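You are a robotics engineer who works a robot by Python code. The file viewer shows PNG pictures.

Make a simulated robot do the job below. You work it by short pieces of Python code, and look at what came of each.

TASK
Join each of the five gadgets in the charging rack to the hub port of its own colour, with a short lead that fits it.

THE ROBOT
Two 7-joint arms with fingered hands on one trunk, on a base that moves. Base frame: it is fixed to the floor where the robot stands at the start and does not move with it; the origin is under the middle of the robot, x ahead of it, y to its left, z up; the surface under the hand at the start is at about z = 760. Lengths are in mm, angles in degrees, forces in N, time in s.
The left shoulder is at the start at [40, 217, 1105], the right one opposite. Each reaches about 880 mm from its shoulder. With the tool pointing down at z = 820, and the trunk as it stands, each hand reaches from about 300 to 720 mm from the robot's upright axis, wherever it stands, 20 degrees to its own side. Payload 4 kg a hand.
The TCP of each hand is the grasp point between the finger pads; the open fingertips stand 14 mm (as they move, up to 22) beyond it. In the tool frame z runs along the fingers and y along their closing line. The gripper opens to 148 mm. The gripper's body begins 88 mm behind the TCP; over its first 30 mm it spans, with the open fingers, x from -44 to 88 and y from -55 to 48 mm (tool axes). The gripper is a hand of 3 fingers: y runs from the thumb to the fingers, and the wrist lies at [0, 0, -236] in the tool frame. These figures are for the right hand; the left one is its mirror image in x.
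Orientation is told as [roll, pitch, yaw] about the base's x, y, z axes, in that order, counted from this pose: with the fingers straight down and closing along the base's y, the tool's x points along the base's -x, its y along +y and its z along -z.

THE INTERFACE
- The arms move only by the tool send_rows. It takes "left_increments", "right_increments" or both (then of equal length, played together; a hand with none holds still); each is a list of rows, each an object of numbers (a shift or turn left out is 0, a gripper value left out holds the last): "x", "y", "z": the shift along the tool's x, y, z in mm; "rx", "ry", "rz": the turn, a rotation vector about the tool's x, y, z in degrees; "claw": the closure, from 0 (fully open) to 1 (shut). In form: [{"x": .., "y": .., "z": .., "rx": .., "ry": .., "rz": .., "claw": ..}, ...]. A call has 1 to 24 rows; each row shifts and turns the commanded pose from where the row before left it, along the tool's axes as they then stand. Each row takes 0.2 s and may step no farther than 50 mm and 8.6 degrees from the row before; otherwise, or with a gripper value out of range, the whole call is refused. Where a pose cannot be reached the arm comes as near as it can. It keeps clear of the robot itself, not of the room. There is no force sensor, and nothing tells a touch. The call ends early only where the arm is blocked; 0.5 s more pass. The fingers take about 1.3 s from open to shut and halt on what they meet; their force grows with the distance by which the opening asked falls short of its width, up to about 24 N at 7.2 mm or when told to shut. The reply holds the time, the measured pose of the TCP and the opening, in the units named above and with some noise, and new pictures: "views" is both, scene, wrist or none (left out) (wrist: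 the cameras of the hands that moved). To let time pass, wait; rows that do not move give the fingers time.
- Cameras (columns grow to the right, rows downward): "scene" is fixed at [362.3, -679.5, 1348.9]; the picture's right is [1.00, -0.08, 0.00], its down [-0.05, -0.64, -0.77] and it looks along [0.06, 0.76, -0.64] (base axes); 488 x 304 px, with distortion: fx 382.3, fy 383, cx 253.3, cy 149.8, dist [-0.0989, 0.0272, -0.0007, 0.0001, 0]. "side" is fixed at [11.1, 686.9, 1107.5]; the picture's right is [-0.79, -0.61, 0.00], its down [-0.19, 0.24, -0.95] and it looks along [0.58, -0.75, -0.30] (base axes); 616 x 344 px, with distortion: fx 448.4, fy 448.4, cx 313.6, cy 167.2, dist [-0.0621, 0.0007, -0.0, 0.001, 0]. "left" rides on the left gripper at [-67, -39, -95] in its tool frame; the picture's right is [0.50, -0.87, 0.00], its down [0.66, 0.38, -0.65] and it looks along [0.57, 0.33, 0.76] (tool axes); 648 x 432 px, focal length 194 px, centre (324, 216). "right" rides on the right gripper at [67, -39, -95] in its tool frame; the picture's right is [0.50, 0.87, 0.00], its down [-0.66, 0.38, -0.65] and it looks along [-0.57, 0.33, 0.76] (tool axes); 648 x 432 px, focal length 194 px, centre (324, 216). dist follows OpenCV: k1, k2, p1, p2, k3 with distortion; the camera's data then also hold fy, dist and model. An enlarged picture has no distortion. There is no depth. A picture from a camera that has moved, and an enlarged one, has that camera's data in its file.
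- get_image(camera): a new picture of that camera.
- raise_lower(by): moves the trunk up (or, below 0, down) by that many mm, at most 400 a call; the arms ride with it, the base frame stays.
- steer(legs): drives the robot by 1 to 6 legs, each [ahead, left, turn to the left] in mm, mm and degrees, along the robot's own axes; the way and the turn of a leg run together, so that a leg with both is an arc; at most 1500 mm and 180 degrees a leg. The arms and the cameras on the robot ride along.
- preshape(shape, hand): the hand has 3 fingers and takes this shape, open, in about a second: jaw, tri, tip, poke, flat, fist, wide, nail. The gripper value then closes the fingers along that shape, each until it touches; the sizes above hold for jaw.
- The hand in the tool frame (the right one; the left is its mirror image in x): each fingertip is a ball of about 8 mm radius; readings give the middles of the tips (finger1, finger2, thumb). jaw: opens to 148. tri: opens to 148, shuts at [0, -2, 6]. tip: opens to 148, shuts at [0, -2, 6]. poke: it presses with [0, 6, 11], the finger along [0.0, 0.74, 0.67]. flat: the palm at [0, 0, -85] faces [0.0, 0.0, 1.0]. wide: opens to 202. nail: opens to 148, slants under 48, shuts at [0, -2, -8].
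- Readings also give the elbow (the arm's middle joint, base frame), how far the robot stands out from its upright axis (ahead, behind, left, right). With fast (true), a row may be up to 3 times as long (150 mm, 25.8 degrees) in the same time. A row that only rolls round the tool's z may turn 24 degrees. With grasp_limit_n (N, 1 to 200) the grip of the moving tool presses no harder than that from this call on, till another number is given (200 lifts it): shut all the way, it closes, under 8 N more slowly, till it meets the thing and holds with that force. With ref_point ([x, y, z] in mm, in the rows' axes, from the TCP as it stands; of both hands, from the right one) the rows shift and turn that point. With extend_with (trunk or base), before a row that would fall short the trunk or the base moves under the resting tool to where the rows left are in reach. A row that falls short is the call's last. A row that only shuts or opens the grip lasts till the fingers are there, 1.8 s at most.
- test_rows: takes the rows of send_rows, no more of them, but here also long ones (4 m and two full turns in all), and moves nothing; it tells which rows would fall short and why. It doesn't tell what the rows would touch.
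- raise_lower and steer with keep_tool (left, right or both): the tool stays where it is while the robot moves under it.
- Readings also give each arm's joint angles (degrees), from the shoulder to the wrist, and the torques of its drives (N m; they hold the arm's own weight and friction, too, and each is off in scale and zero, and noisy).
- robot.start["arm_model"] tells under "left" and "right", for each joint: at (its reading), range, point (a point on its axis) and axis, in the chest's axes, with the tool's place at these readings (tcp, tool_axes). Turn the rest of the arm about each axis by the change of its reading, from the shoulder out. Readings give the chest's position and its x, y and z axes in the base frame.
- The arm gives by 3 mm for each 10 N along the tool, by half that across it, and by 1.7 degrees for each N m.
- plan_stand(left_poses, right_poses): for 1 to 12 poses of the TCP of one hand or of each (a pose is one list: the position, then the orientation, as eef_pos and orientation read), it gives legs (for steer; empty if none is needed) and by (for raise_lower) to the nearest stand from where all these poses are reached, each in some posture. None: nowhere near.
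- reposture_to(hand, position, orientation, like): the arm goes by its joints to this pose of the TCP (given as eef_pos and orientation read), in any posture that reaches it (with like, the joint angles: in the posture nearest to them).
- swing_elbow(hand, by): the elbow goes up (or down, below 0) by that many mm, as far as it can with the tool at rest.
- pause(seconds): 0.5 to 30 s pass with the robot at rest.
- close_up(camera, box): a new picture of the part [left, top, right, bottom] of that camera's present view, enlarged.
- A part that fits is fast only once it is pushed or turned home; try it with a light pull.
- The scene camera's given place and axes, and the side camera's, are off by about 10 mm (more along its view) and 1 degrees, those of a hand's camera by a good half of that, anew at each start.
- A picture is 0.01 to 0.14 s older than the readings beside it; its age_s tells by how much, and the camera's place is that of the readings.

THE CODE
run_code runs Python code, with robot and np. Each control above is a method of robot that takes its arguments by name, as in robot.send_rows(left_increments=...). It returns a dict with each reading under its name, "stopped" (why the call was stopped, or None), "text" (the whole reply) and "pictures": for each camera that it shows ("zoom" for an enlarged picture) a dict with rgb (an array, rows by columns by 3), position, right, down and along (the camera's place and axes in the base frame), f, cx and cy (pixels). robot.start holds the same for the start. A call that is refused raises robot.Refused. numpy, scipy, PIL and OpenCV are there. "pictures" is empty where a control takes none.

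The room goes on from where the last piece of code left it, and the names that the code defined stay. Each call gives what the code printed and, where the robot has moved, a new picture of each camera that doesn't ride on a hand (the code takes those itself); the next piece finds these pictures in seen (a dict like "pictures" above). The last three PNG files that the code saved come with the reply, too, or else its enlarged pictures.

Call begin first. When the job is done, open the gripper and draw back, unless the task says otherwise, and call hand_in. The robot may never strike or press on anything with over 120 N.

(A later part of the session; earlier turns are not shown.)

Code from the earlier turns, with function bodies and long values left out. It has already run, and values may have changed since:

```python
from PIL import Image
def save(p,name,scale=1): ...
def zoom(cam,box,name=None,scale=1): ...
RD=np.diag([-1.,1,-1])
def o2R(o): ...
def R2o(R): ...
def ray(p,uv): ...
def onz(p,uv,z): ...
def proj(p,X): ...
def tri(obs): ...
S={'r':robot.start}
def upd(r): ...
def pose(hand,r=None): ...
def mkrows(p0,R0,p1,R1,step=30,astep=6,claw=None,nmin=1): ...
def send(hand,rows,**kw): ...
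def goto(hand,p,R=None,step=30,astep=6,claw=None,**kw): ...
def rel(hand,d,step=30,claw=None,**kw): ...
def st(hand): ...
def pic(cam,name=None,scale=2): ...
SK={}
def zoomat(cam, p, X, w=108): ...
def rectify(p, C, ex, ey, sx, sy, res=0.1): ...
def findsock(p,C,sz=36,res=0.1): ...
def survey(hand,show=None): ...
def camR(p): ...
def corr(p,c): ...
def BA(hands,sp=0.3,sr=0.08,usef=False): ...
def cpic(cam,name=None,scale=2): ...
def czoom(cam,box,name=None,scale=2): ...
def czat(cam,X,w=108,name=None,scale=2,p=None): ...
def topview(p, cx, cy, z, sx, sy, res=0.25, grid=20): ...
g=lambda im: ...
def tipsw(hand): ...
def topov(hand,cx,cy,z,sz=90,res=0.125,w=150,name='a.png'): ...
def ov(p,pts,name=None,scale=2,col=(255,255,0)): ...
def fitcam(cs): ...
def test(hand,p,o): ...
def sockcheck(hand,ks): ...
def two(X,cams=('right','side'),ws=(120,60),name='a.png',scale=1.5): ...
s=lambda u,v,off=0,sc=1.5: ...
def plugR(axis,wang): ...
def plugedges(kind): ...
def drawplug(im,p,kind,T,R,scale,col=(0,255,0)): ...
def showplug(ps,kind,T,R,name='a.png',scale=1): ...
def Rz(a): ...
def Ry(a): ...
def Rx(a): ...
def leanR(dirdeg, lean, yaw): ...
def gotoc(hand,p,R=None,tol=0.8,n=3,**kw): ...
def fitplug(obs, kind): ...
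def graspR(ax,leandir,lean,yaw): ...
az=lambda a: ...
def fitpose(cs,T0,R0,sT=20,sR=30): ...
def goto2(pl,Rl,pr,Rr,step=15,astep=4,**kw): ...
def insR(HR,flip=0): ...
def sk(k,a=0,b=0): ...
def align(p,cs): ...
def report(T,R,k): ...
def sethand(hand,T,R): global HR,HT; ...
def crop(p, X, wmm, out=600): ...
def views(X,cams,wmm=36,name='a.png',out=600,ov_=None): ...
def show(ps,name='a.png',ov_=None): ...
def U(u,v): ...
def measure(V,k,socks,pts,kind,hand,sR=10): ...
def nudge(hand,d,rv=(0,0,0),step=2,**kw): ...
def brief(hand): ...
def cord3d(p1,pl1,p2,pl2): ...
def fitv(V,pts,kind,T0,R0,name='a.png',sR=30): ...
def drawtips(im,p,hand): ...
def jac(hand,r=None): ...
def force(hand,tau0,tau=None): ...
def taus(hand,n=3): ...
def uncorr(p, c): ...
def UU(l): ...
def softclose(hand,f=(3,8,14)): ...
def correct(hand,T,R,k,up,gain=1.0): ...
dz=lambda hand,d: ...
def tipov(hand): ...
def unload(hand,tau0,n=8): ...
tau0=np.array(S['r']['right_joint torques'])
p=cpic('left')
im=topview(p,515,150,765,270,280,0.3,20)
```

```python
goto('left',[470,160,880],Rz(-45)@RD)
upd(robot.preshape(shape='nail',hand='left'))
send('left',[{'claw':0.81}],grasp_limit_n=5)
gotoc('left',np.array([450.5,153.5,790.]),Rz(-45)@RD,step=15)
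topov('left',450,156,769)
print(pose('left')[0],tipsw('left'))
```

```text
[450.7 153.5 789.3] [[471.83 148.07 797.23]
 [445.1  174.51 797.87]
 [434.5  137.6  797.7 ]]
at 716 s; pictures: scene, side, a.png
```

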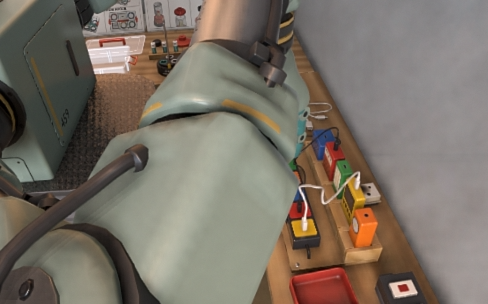

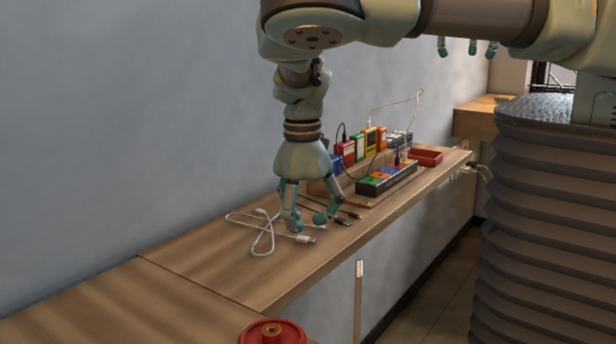

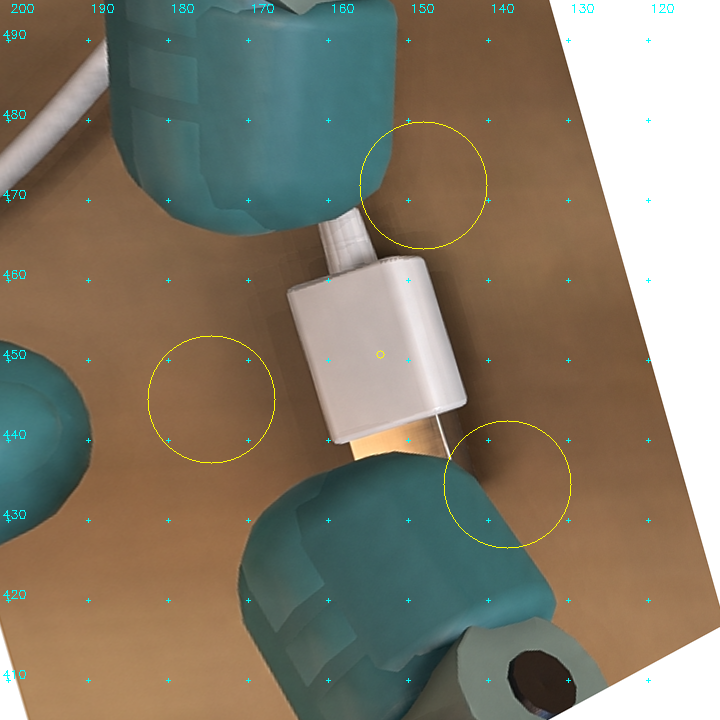

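```python
def flatpick(c,axis,z=760.0):
    Rg=Rz(axis-60)@RD; q=np.array([c[0],c[1],0.])+3.3*az(axis-90)
    gotoc('left',q+[0,0,778.],Rg,step=10)
    tau0=np.array(S['r']['left_joint torques'])
    goto('left',q+[0,0,766.],Rg,step=5); print(pose('left')[0],force('left',tau0))
    goto('left',q+[0,0,z],Rg,step=2.5); print(pose('left')[0],force('left',tau0))
    send('left',[{'claw':1.0}],grasp_limit_n=5); upd(robot.pause(seconds=0.5)); print(S['r']['left_gripper_width'],S['r']['left_fingertips'])
    send('left',[{'z':-4},{'z':-4},{'z':-6},{'z':-6}])
    send('left',[{'claw':1.0},{}],grasp_limit_n=8); print(S['r']['left_gripper_width'],S['r']['left_fingertips'])
flatpick((451.1,155.5),17)
V=views(pose('left')[0]+[0,0,5],('left','side'),70)
```

```text
[452.9 150.3 766. ] [ 0.67 -0.06 -2.15]
[451.5 152.5 760. ] [ 0.55 -0.02 -2.21]
19.1 [[-14.5, 8.0, -9.9], [14.9, 9.1, -8.0], [0.3, -17.6, -7.8]]
17.8 [[-13.3, 7.3, -8.9], [13.5, 9.2, -8.4], [0.4, -16.8, -8.8]]
at 723 s; pictures: scene, side, a.png
```

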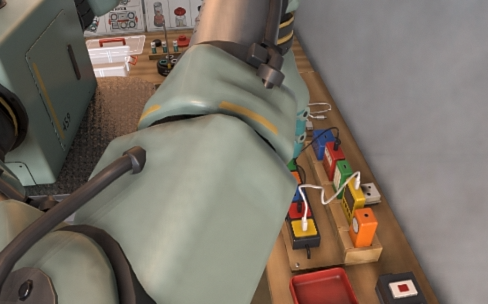

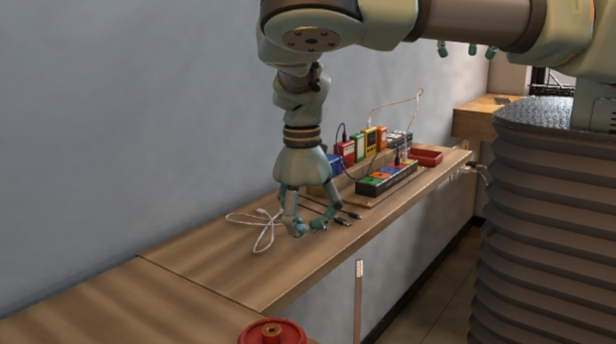

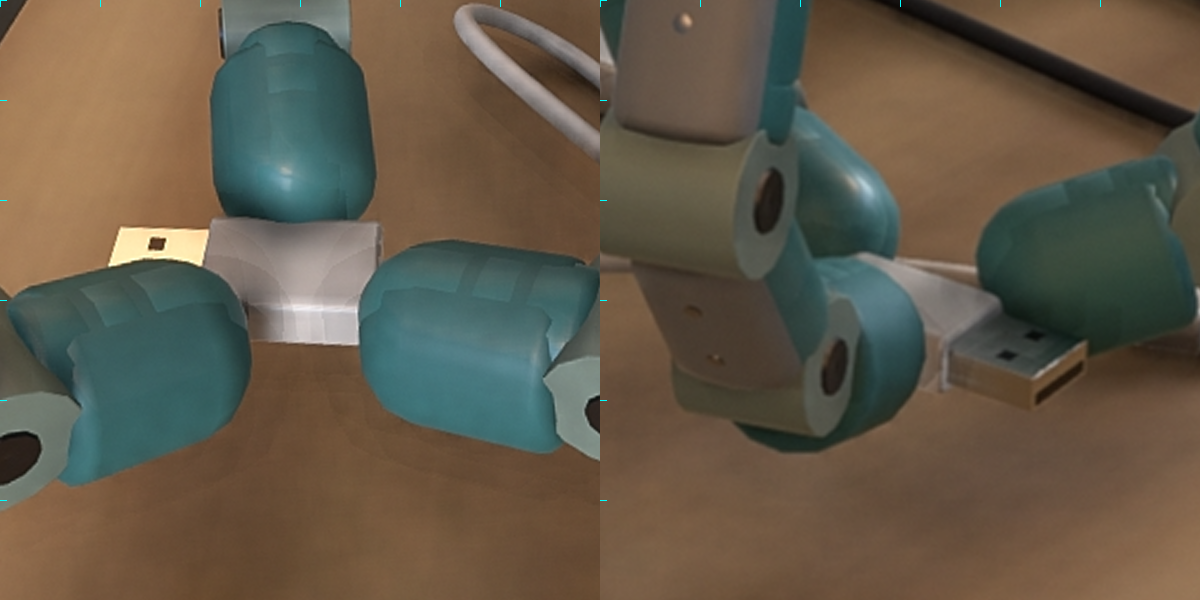

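```python
def sv(X,w,cam='side',out=600):
    p=cpic(cam); D=np.linalg.norm(np.array(X)-p['position']); z=czat(cam,X,min(p['rgb'].shape[1],w*p['f']/D*2.0),p=p); return crop(z,X,w,out)
goto('left',[480,110,850],step=8); a=sv([520,140,800],260)
goto('left',[495,70,920],step=8); b=sv([520,140,820],260)
goto('left',[495,60,990],step=8); upd(robot.pause(seconds=1)); c=sv([520,140,830],300)
show([a,b,c]); print(S['r']['left_gripper_width'])
```

```text
17.4
at 732 s; pictures: scene, side, a.png
```

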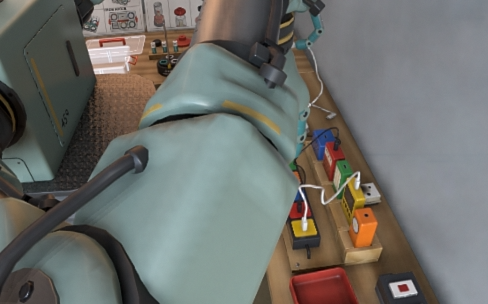

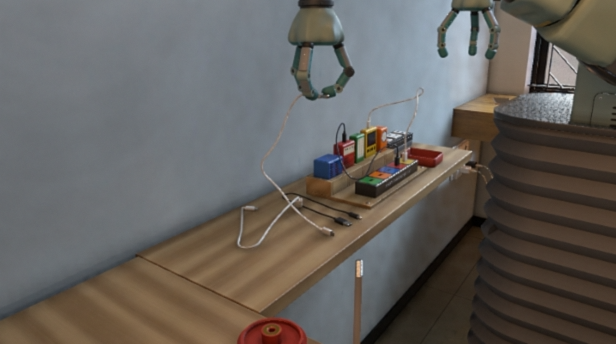

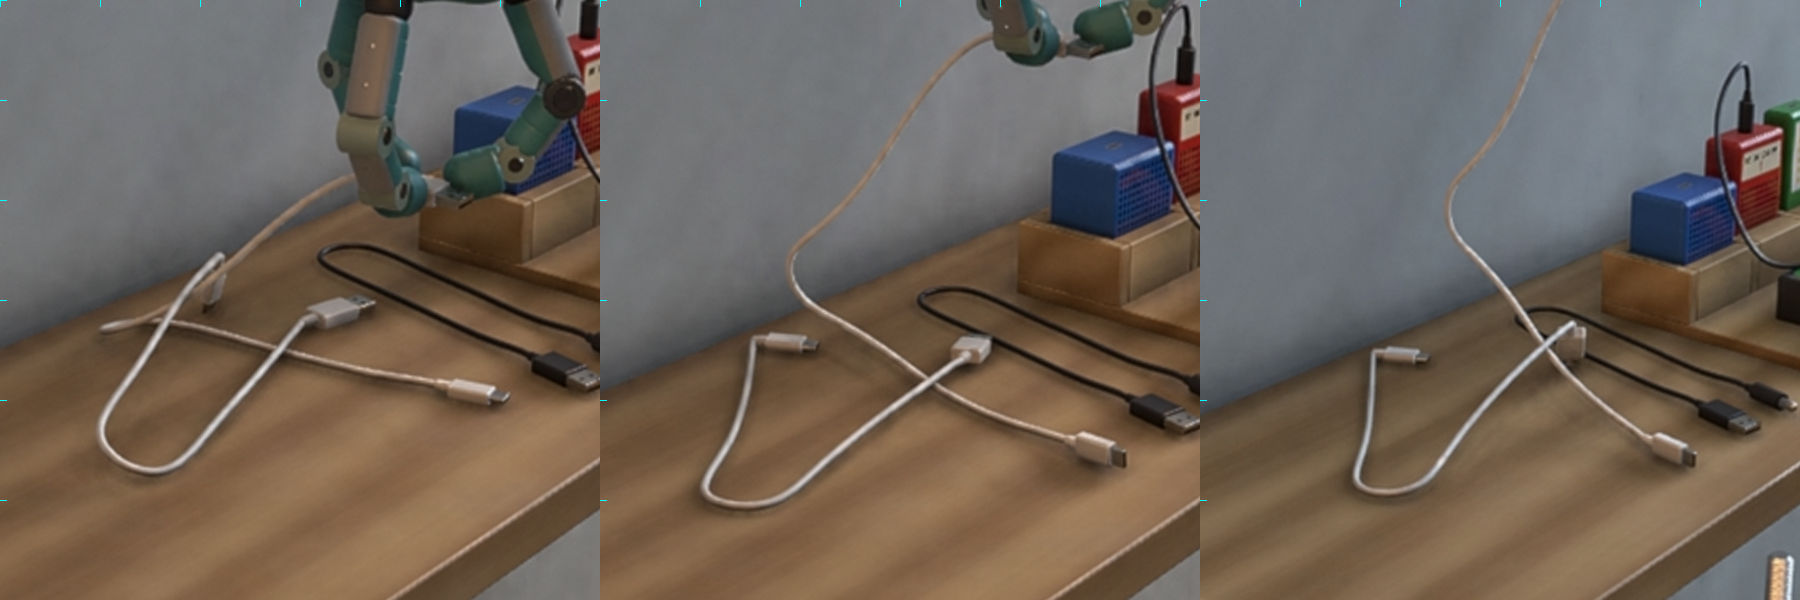

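```python
goto('left',[480,60,1050],step=6); upd(robot.pause(seconds=1)); a=sv([520,120,810],240)
goto('left',[470,65,1110],step=6); upd(robot.pause(seconds=1)); b=sv([520,120,810],240)
goto('left',[465,65,1160],step=6); upd(robot.pause(seconds=1)); c=sv([520,120,810],240)
show([a,b,c]); print(S['r']['left_gripper_width'])
```

```text
17.5
at 744 s; pictures: scene, side, a.png
```

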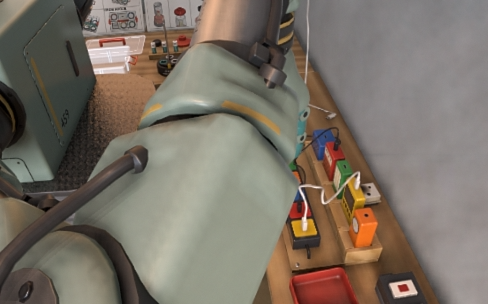

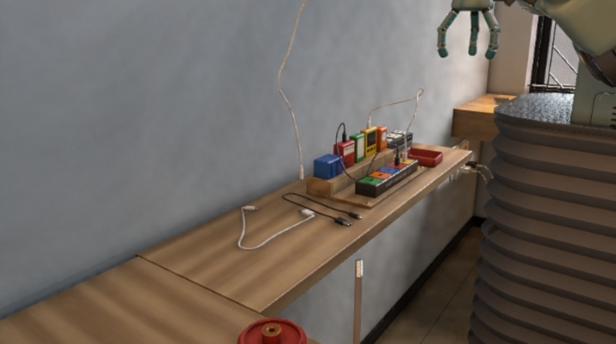

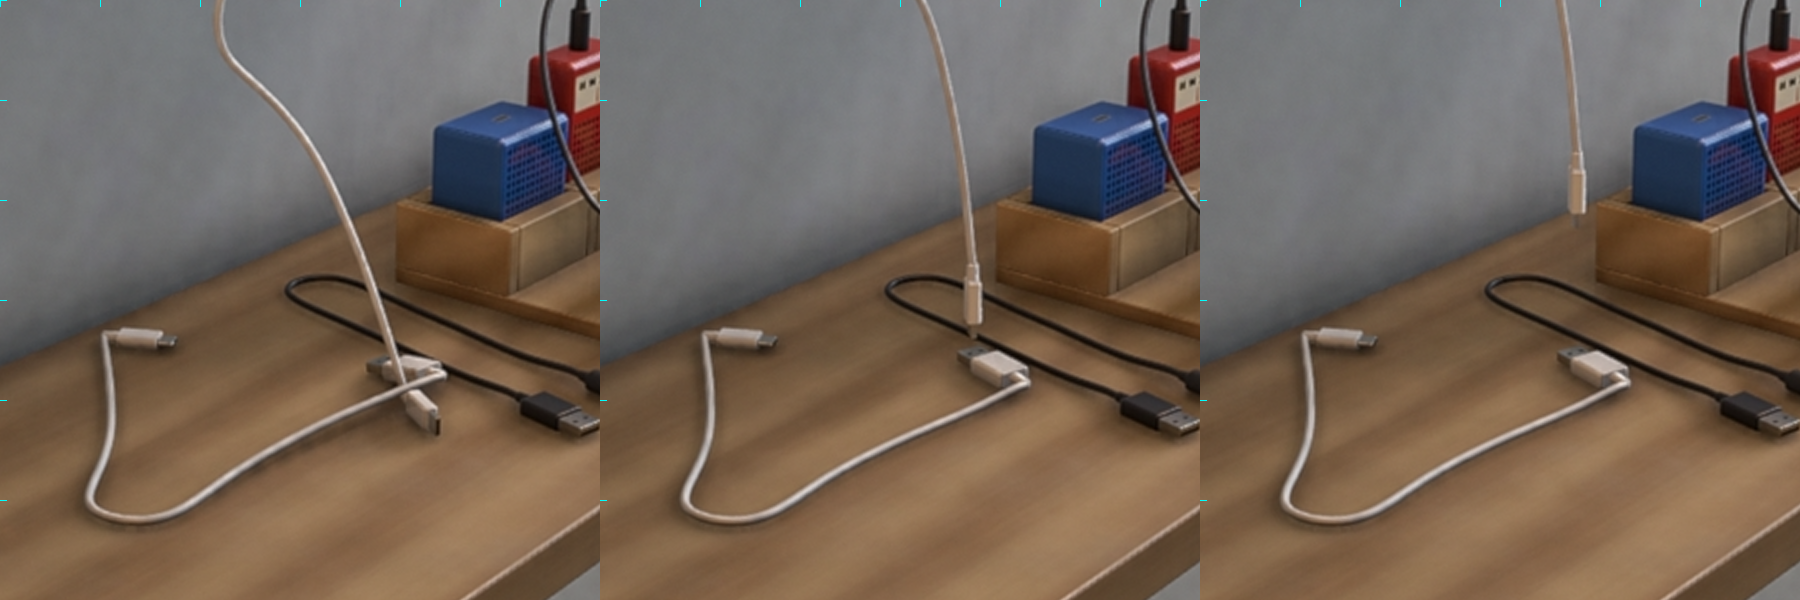

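```python
goto('left',[445,45,1240],step=10)
goto('right',[450,-250,1060],leanR(270,10,20),claw=0.5,grasp_limit_n=20)
goto('right',[490,-100,1000],leanR(270,20,20),claw=0.5)
upd(robot.pause(seconds=1))
V=views([505,50,925],('side','right'),100)
V2=views([520,-100,860],('side','right'),180,name='b.png')
```

```text
at 752 s; pictures: scene, side, a.png, b.png
```

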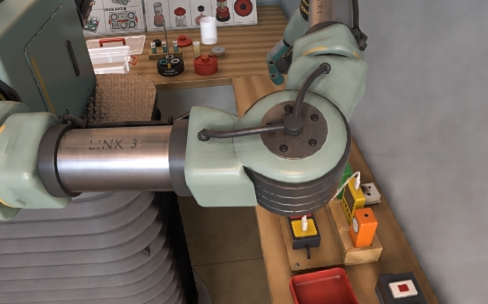

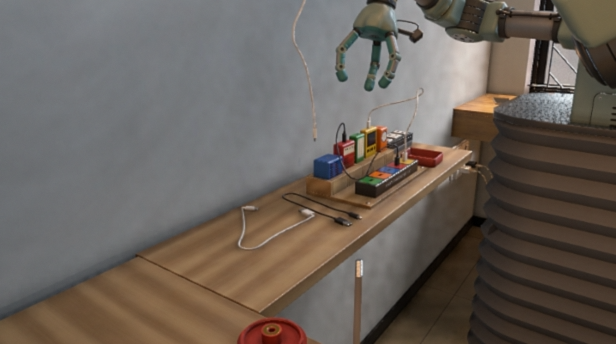

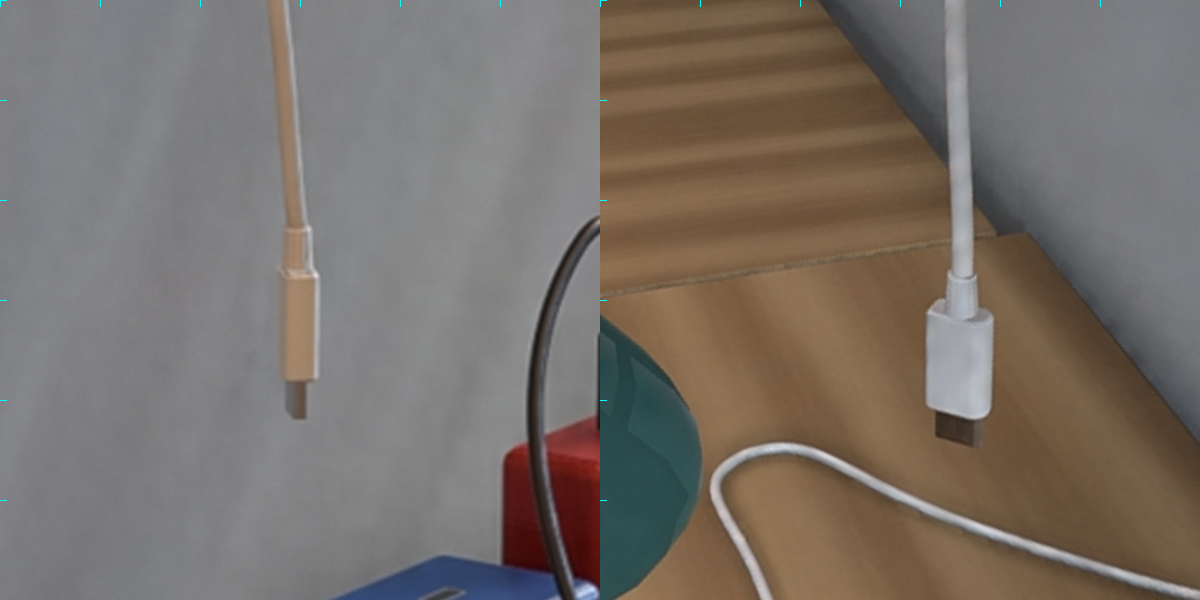

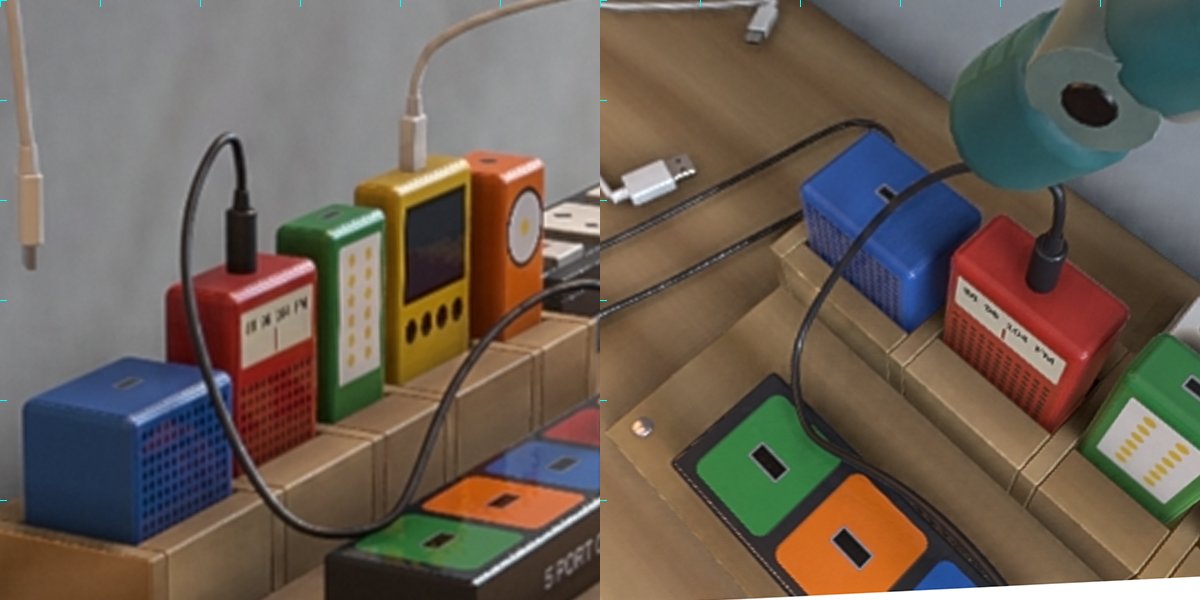

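```python
T,R=fitv(V,[(292,418,(4.15,1.25,0)),(306,418,(4.15,-1.25,0)),(286,409,(-4.15,1.25,0)),(298,229,(0,0,-32)),(936,437,(4.15,-1.25,0)),(977,446,(-4.15,-1.25,0)),(962,275,(0,0,-32))],'C',np.array([505,50,905.]),plugR([0,0,-1],140))
C=cord3d(V[0],[(290,130),(280,10)],V[1],[U(962,275),U(958,130),U(955,0)])
RC=cord3d(V2[0],[(240,160),(225,135),(195,185),(186,250),(200,360),(240,460),(290,520),(350,533),(400,510),(440,420),(480,345)],V2[1],[U(*q) for q in [(1055,225),(1058,190),(1020,165),(960,168),(890,207),(830,280),(798,360),(800,410),(825,445),(900,490),(960,540),(1000,590)]])
```

```text
res mm [ 0.08  0.3   0.19  0.24 -0.   -0.25  0.13  0.14 -0.09 -0.59  0.3   0.27  0.11 -0.17]
tip [513.11  40.49 902.23] axis [ 0.01  0.01 -1.  ] width az 135.5
[290 130] [512.65  42.81 951.77] 0.0
[280  10] [512.55  45.77 972.69] 0.1
[240 160] [539.73 -97.45 901.09] 0.0
[225 135] [ 553.4  -109.77  904.82] 0.1
[195 185] [ 566.37 -112.17  887.13] 0.0
[186 250] [ 571.78 -114.75  865.14] 0.0
[200 360] [535.21 -68.75 846.61] 0.2
[240 460] [517.51 -63.29 820.17] 0.2
[290 520] [502.25 -66.96 803.29] 0.1
[350 533] [489.03 -79.29 798.09] 0.1
[400 510] [483.47 -98.37 800.81] 0.0
[440 420] [ 484.83 -123.9   821.99] 0.0
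[480 345] [ 486.4  -150.54  838.99] 0.0
at 752 s; pictures: a.png
```

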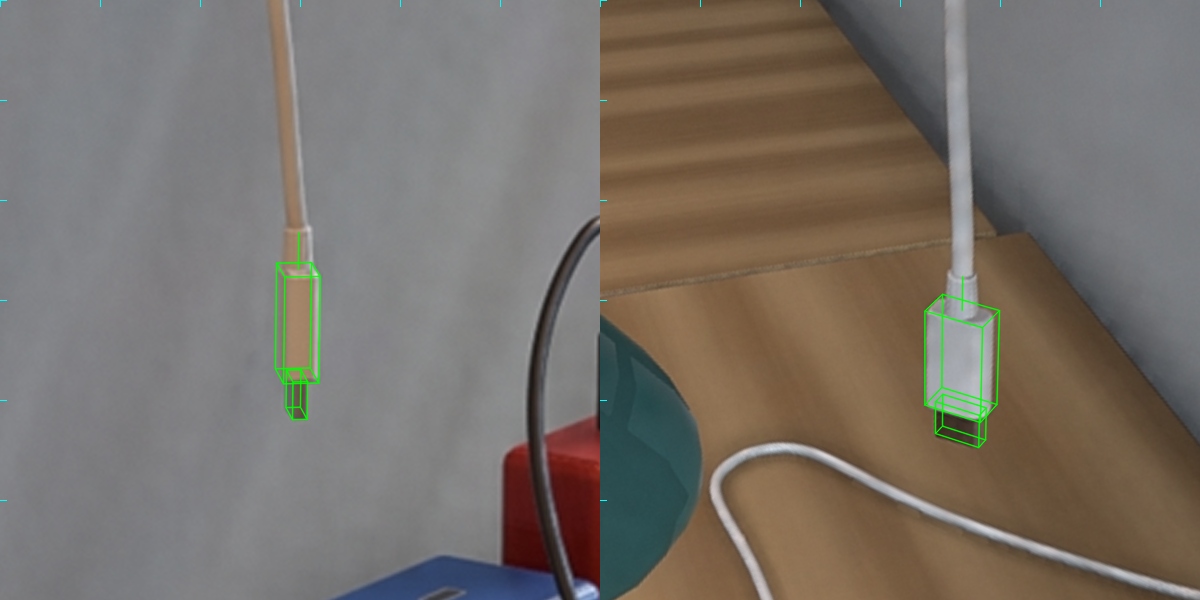

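```python
goto('left',[445,140,1240],step=12)
Rg=Rz(90)@RD
print(test('right',np.array([453,-42,798.]),Rg)['text'])
goto('right',[453,-60,960],Rg,claw=0.35,astep=8)
goto('right',[453,-40,880],Rg,step=15)
gotoc('right',np.array([453,-38,835.]),Rg,step=10)
print(tipsw('right'))
V2=views([500,-80,830],('side','right'),180,name='b.png')
```

```text
every row is in reach
right fingertips at the last pose, as now bent (base frame): [[430.0, -81.0, 791.0], [430.0, -3.0, 791.0], [497.0, -42.0, 791.0]]
[[425.47 -87.8  829.55]
 [424.67   9.5  829.25]
 [508.97 -39.2  828.41]]
at 763 s; pictures: scene, side, b.png
```

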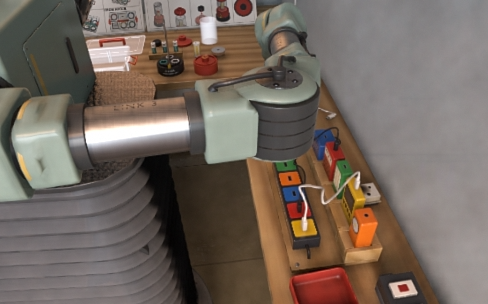

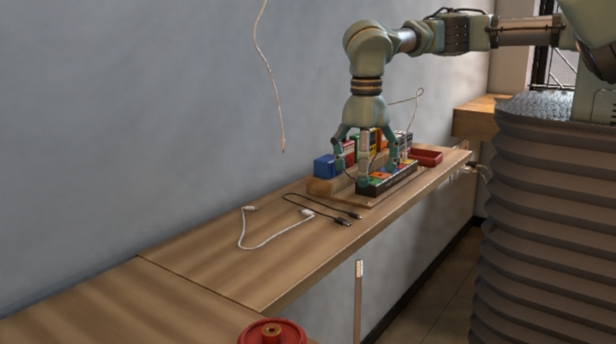

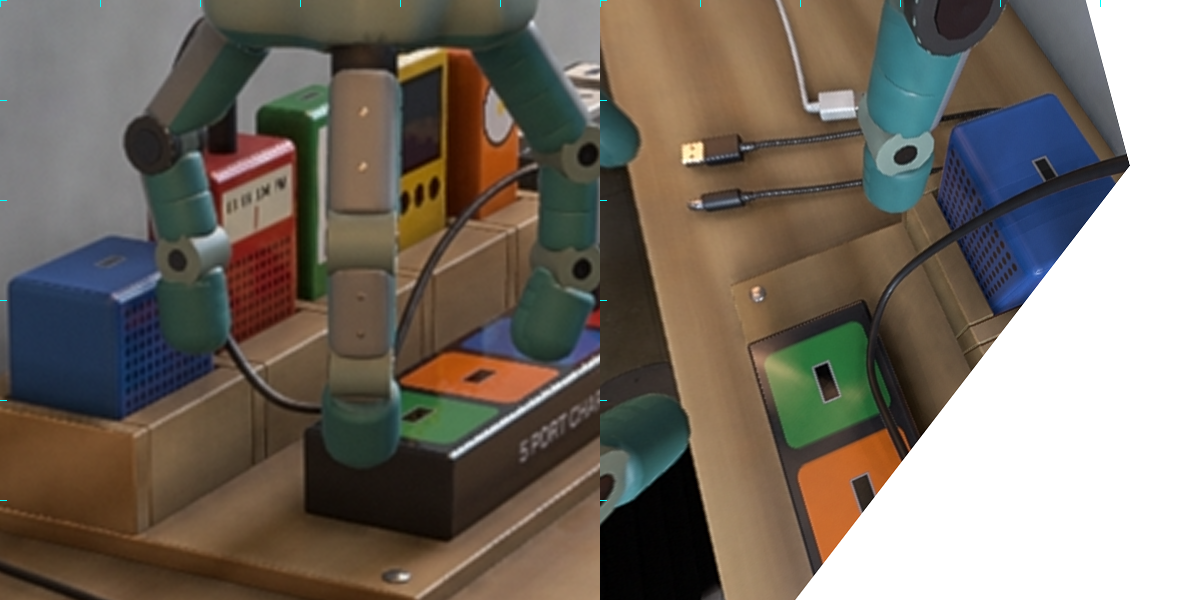

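```python
V3=views([520,-50,795],('side','right'),90,out=800)
```

```text
at 763 s; pictures: a.png
```

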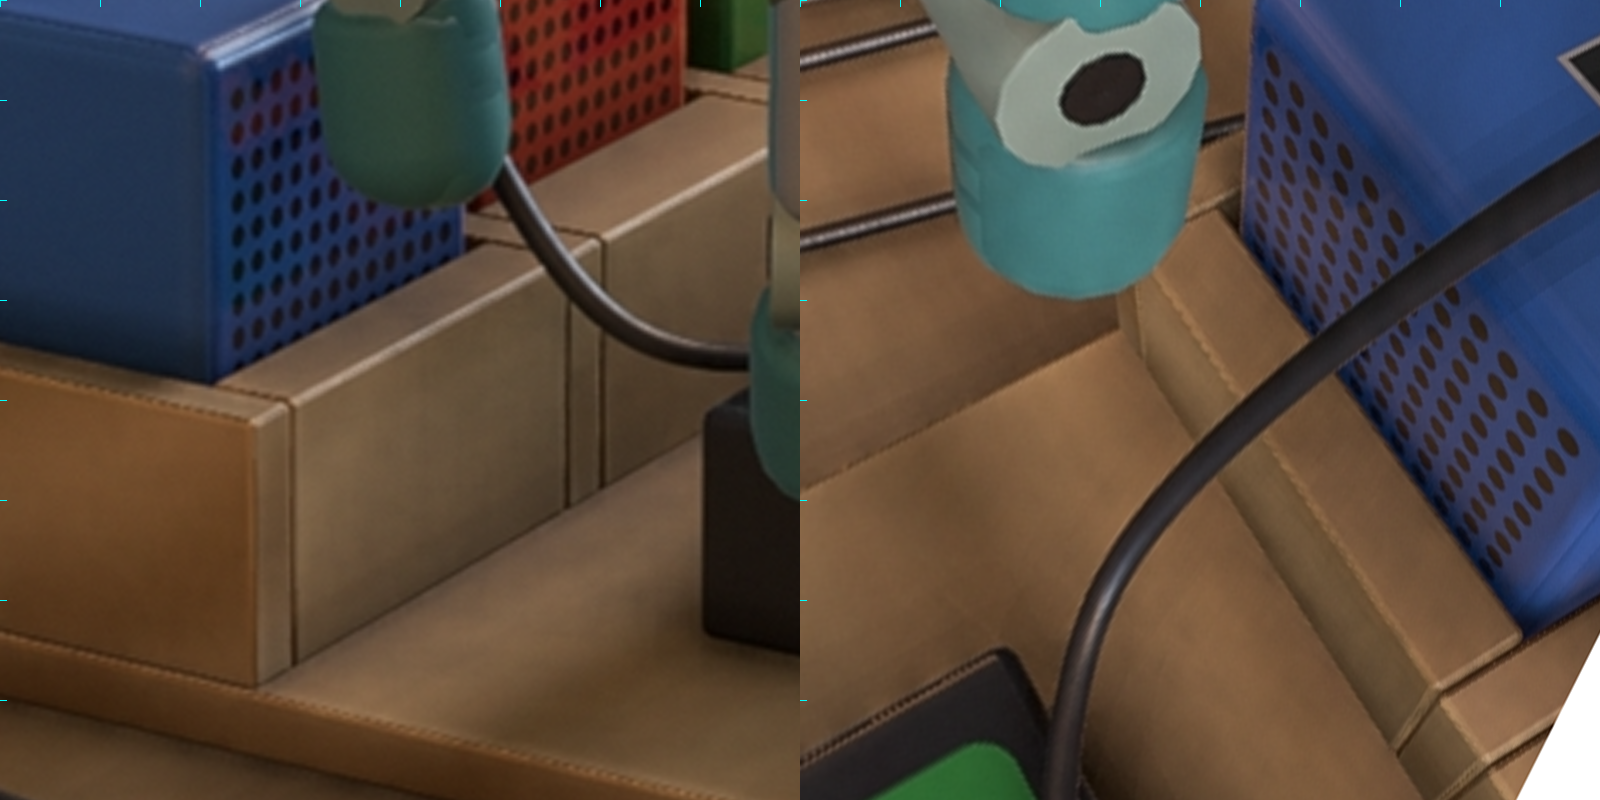

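```python
for nm,a,b in [('rack front bottom end',(258,686),(1118-800,330)),('div bottom',(567,508),(1397-800,750)),('div top',(568,262),(1440-800,690)),('hub corner',(705,412),(1005-800,652)),('gB corner',(205,60),(1250-800,30))]:
    print(nm,*tri([(V3[0],a),(V3[1],b)]))
```

```text
rack front bottom end [520.98 -23.9  768.63] [0.18 0.18]
div bottom [524.82 -91.08 768.53] [0.31 0.31]
div top [524.85 -90.86 799.17] [0.38 0.38]
hub corner [489.13 -65.92 795.1 ] [0.29 0.29]
gB corner [534.09 -35.05 835.24] [1.82 1.82]
at 763 s; pictures: none, as the robot has not moved
```

```python
gotoc('right',np.array([448.5,-38,802.]),Rg,step=8)
goto('right',[451,-90,802],Rg,step=6); a=sv([505,-110,830],200)
goto('right',[453,-130,802],Rg,step=6); b=sv([505,-110,830],200); c=crop(cpic('right'),[505,-110,830],200)
show([a,b,c])
```

```text
at 770 s; pictures: scene, side, a.png
```

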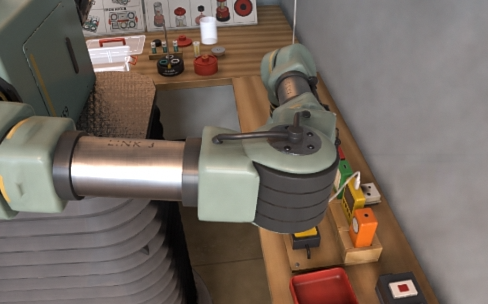

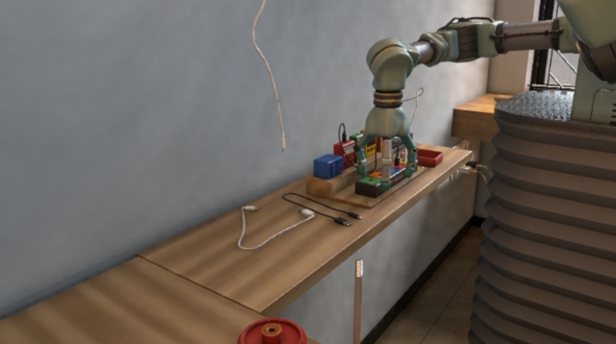

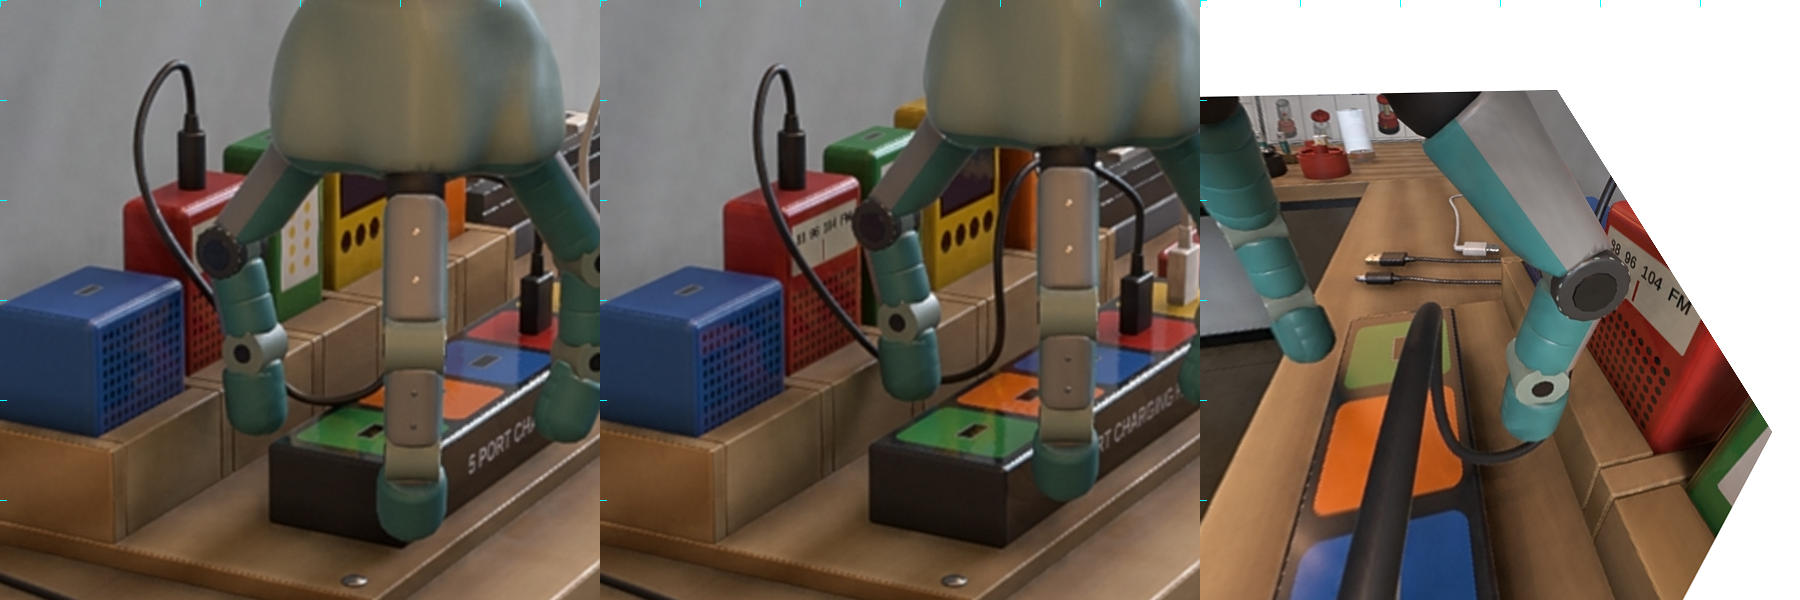

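```python
goto('right',[450,-60,802],Rg,step=8)
goto('right',[450,-50,900],Rg,step=15)
upd(robot.pause(seconds=1))
V2=views([505,-140,835],('side','right'),200,name='b.png')
```

```text
not in view right
at 775 s; pictures: scene, side, b.png
```

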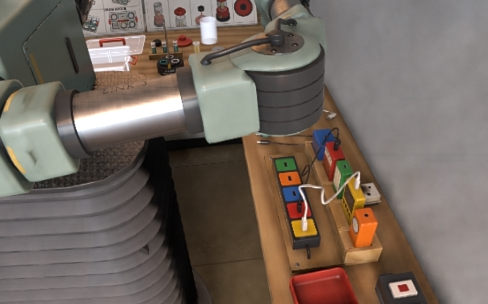

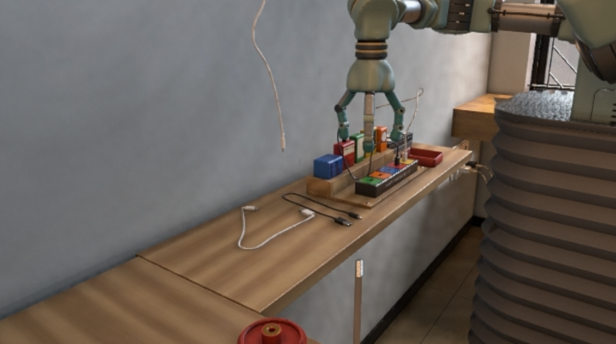

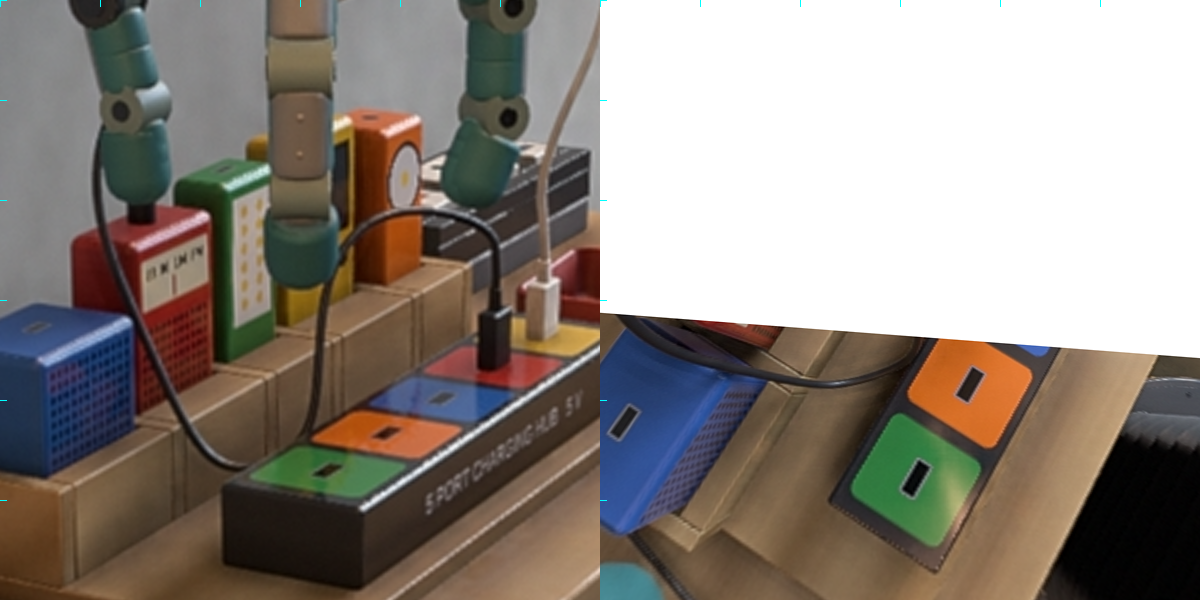

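```python
goto('right',[470,-100,980],Rz(60)@RD,step=15)
goto('right',[500,-160,990],Rz(30)@RD,step=15,claw=0.2)
V2=views([510,-145,840],('side','right'),190,name='b.png',out=800)
```

```text
at 778 s; pictures: scene, side, b.png
```

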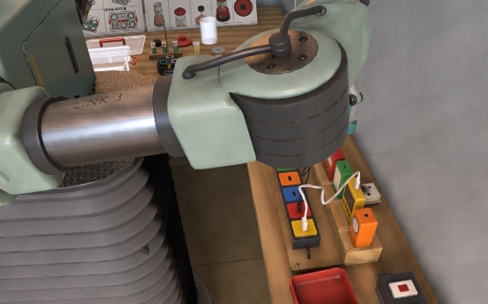

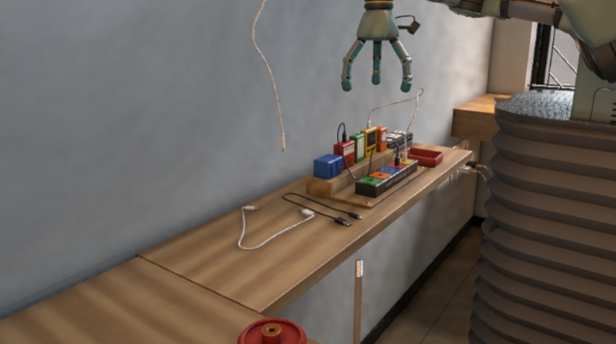

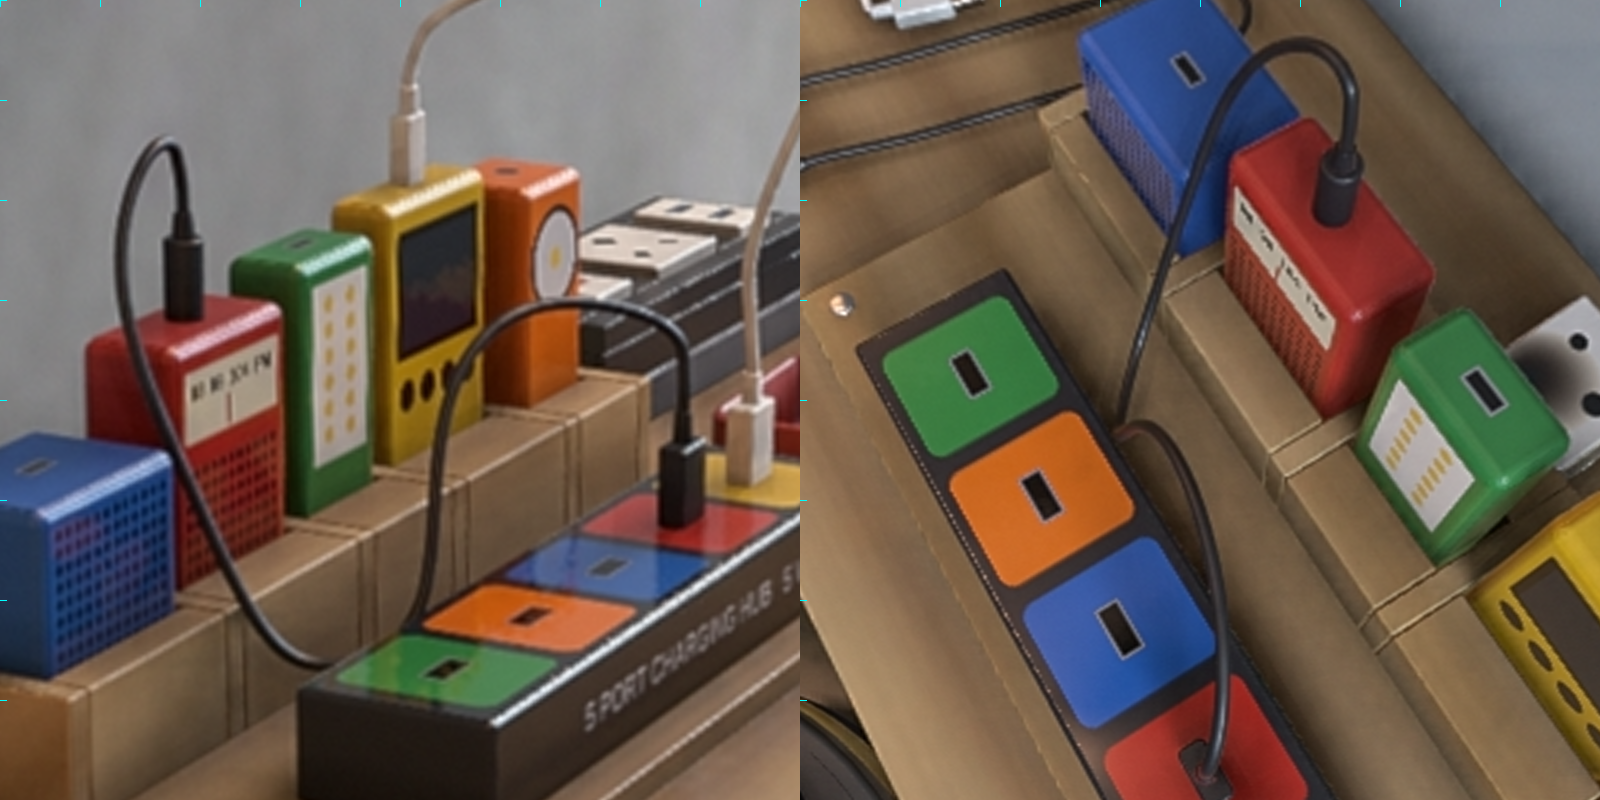

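```python
sh=lambda L:[(u-800,v) for u,v in L]
RC=cord3d(V2[0],[(165,143),(130,190),(122,270),(150,390),(200,510),(260,625),(315,665)],V2[1],sh([(1345,80),(1300,42),(1250,68),(1215,130),(1180,220),(1150,320),(1120,425)]))
RC2=cord3d(V2[0],[(425,590),(437,480),(455,375),(500,320),(570,302),(650,320)],V2[1],sh([(1120,430),(1150,428),(1185,465),(1210,550),(1222,650),(1215,750)]))
```

```text
[165 143] [ 552.87 -110.6   904.02] 0.0
[130 190] [ 557.94 -103.37  893.68] 0.0
[122 270] [553.02 -92.46 877.57] 0.0
[150 390] [543.75 -89.54 850.94] 0.0
[200 510] [532.36 -92.4  823.14] 0.0
[260 625] [520.11 -98.69 795.37] 0.1
[315 665] [ 510.21 -106.88  784.85] 0.1
[425 590] [ 504.85 -148.08  792.5 ] 0.0
[437 480] [ 500.22 -145.76  821.48] 0.0
[455 375] [ 495.84 -147.66  847.39] 0.6
[500 320] [ 495.54 -167.34  856.56] 0.0
[570 302] [ 488.75 -189.67  856.96] 0.1
[650 320] [ 477.63 -210.69  849.19] 0.0
at 778 s; pictures: none, as the robot has not moved
```

```python
goto('left',[425,85,1240],Rz(-68)@RD,step=10,astep=3)
Rg=leanR(320,20,70)
print(test('right',np.array([483,48,926.]),Rg)['text'])
goto('right',[535,-30,975],leanR(320,15,70),step=15,claw=0.55)
upd(robot.pause(seconds=1)); print(S['r']['left_joint angles'],S['r']['right_joint angles'])
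V=views([484,50,925],('side','right'),100)
```

```text
every row is in reach
right fingertips at the last pose, as now bent (base frame): [[430.0, 5.0, 924.0], [471.0, 112.0, 938.0], [541.0, 28.0, 899.0]]
[151.2, 33.3, -120.3, 81.9, -93.1, 133.7, -165.9] [98.8, -9.8, -86.5, 43.8, -110.4, 118.0, 36.1]
at 784 s; pictures: scene, side, a.png
```

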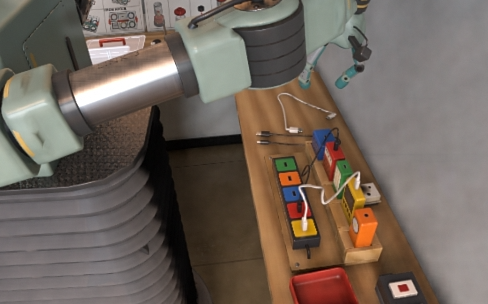

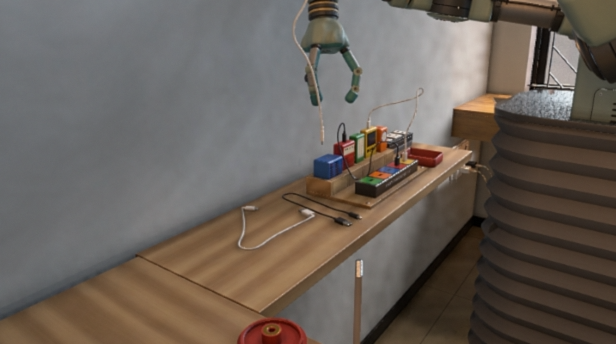

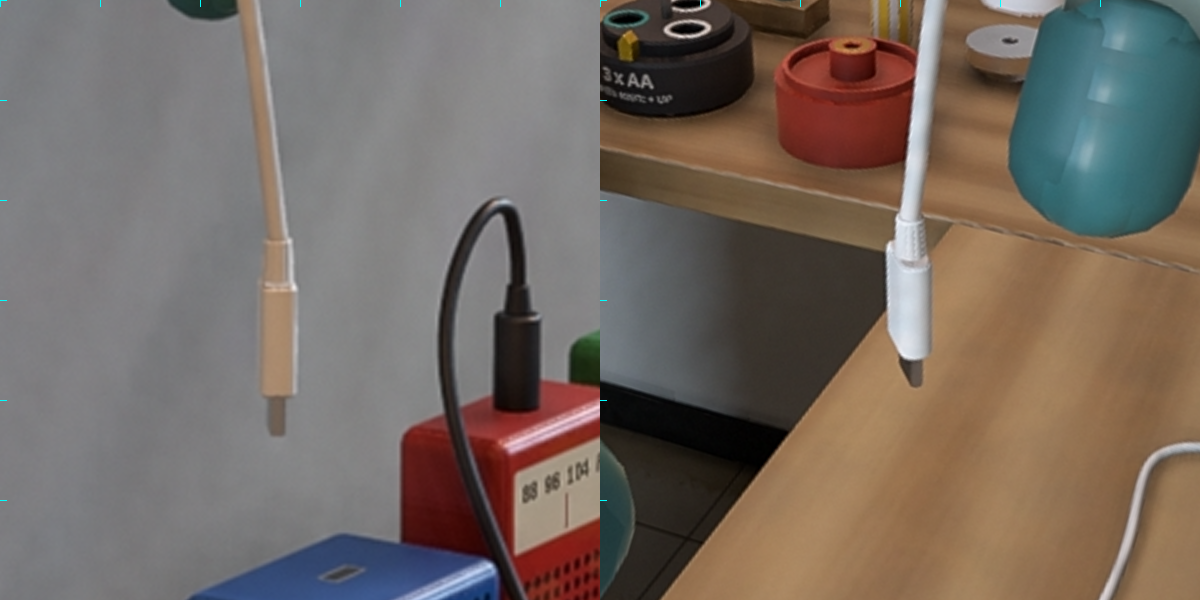

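```python
T,R=fitv(V,[(268,435,(4.15,1.25,0)),(285,435,(4.15,-1.25,0)),(279,240,(0,0,-32)),(910,386,(-4.15,-1.25,0)),(923,385,(-4.15,1.25,0)),(900,368,(4.15,-1.25,0)),(911,220,(0,0,-32))],'C',np.array([490,50,900.]),plugR([0,0,-1],126),name='b.png')
C=cord3d(V[0],[(267,130),(253,10)],V[1],[U(911,220),U(922,110),U(937,0)])
Rg=leanR(325,20,88); ball=T-16.5*R[:,2]; pg=ball-6*Rg[:,2]
print(test('right',pg,Rg)['text'])
goto('right',pg+55*az(325)+[0,0,20],Rg,step=15,claw=0.62)
gotoc('right',pg,Rg,step=8)
send('right',[{'claw':0.72}]); upd(robot.pause(seconds=0.5))
print(pose('right')[0],pg,S['r']['right_joint angles'])
V=views(ball,('side','right'),70,ov_=tipov('right'))
```

```text
res mm [ 0.42 -0.02  0.1   0.01  0.16  0.23  0.02  0.57  0.18  0.48  0.37 -0.91  0.1  -0.38]
tip [483.18  57.06 904.57] axis [ 0.02 -0.01 -1.  ] width az 125.4
[267 130] [483.06  60.32 955.68] 0.0
[253  10] [486.58  58.6  974.74] 0.5
every row is in reach
right fingertips at the last pose, as now bent (base frame): [[459.0, 23.0, 922.0], [463.0, 93.0, 934.0], [521.0, 57.0, 910.0]]
[484.3  56.4 925. ] [484.55  56.09 926.71] [93.4, -21.4, -86.7, 35.1, -106.9, 113.5, 22.2]
at 792 s; pictures: scene, side, b.png, a.png
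```

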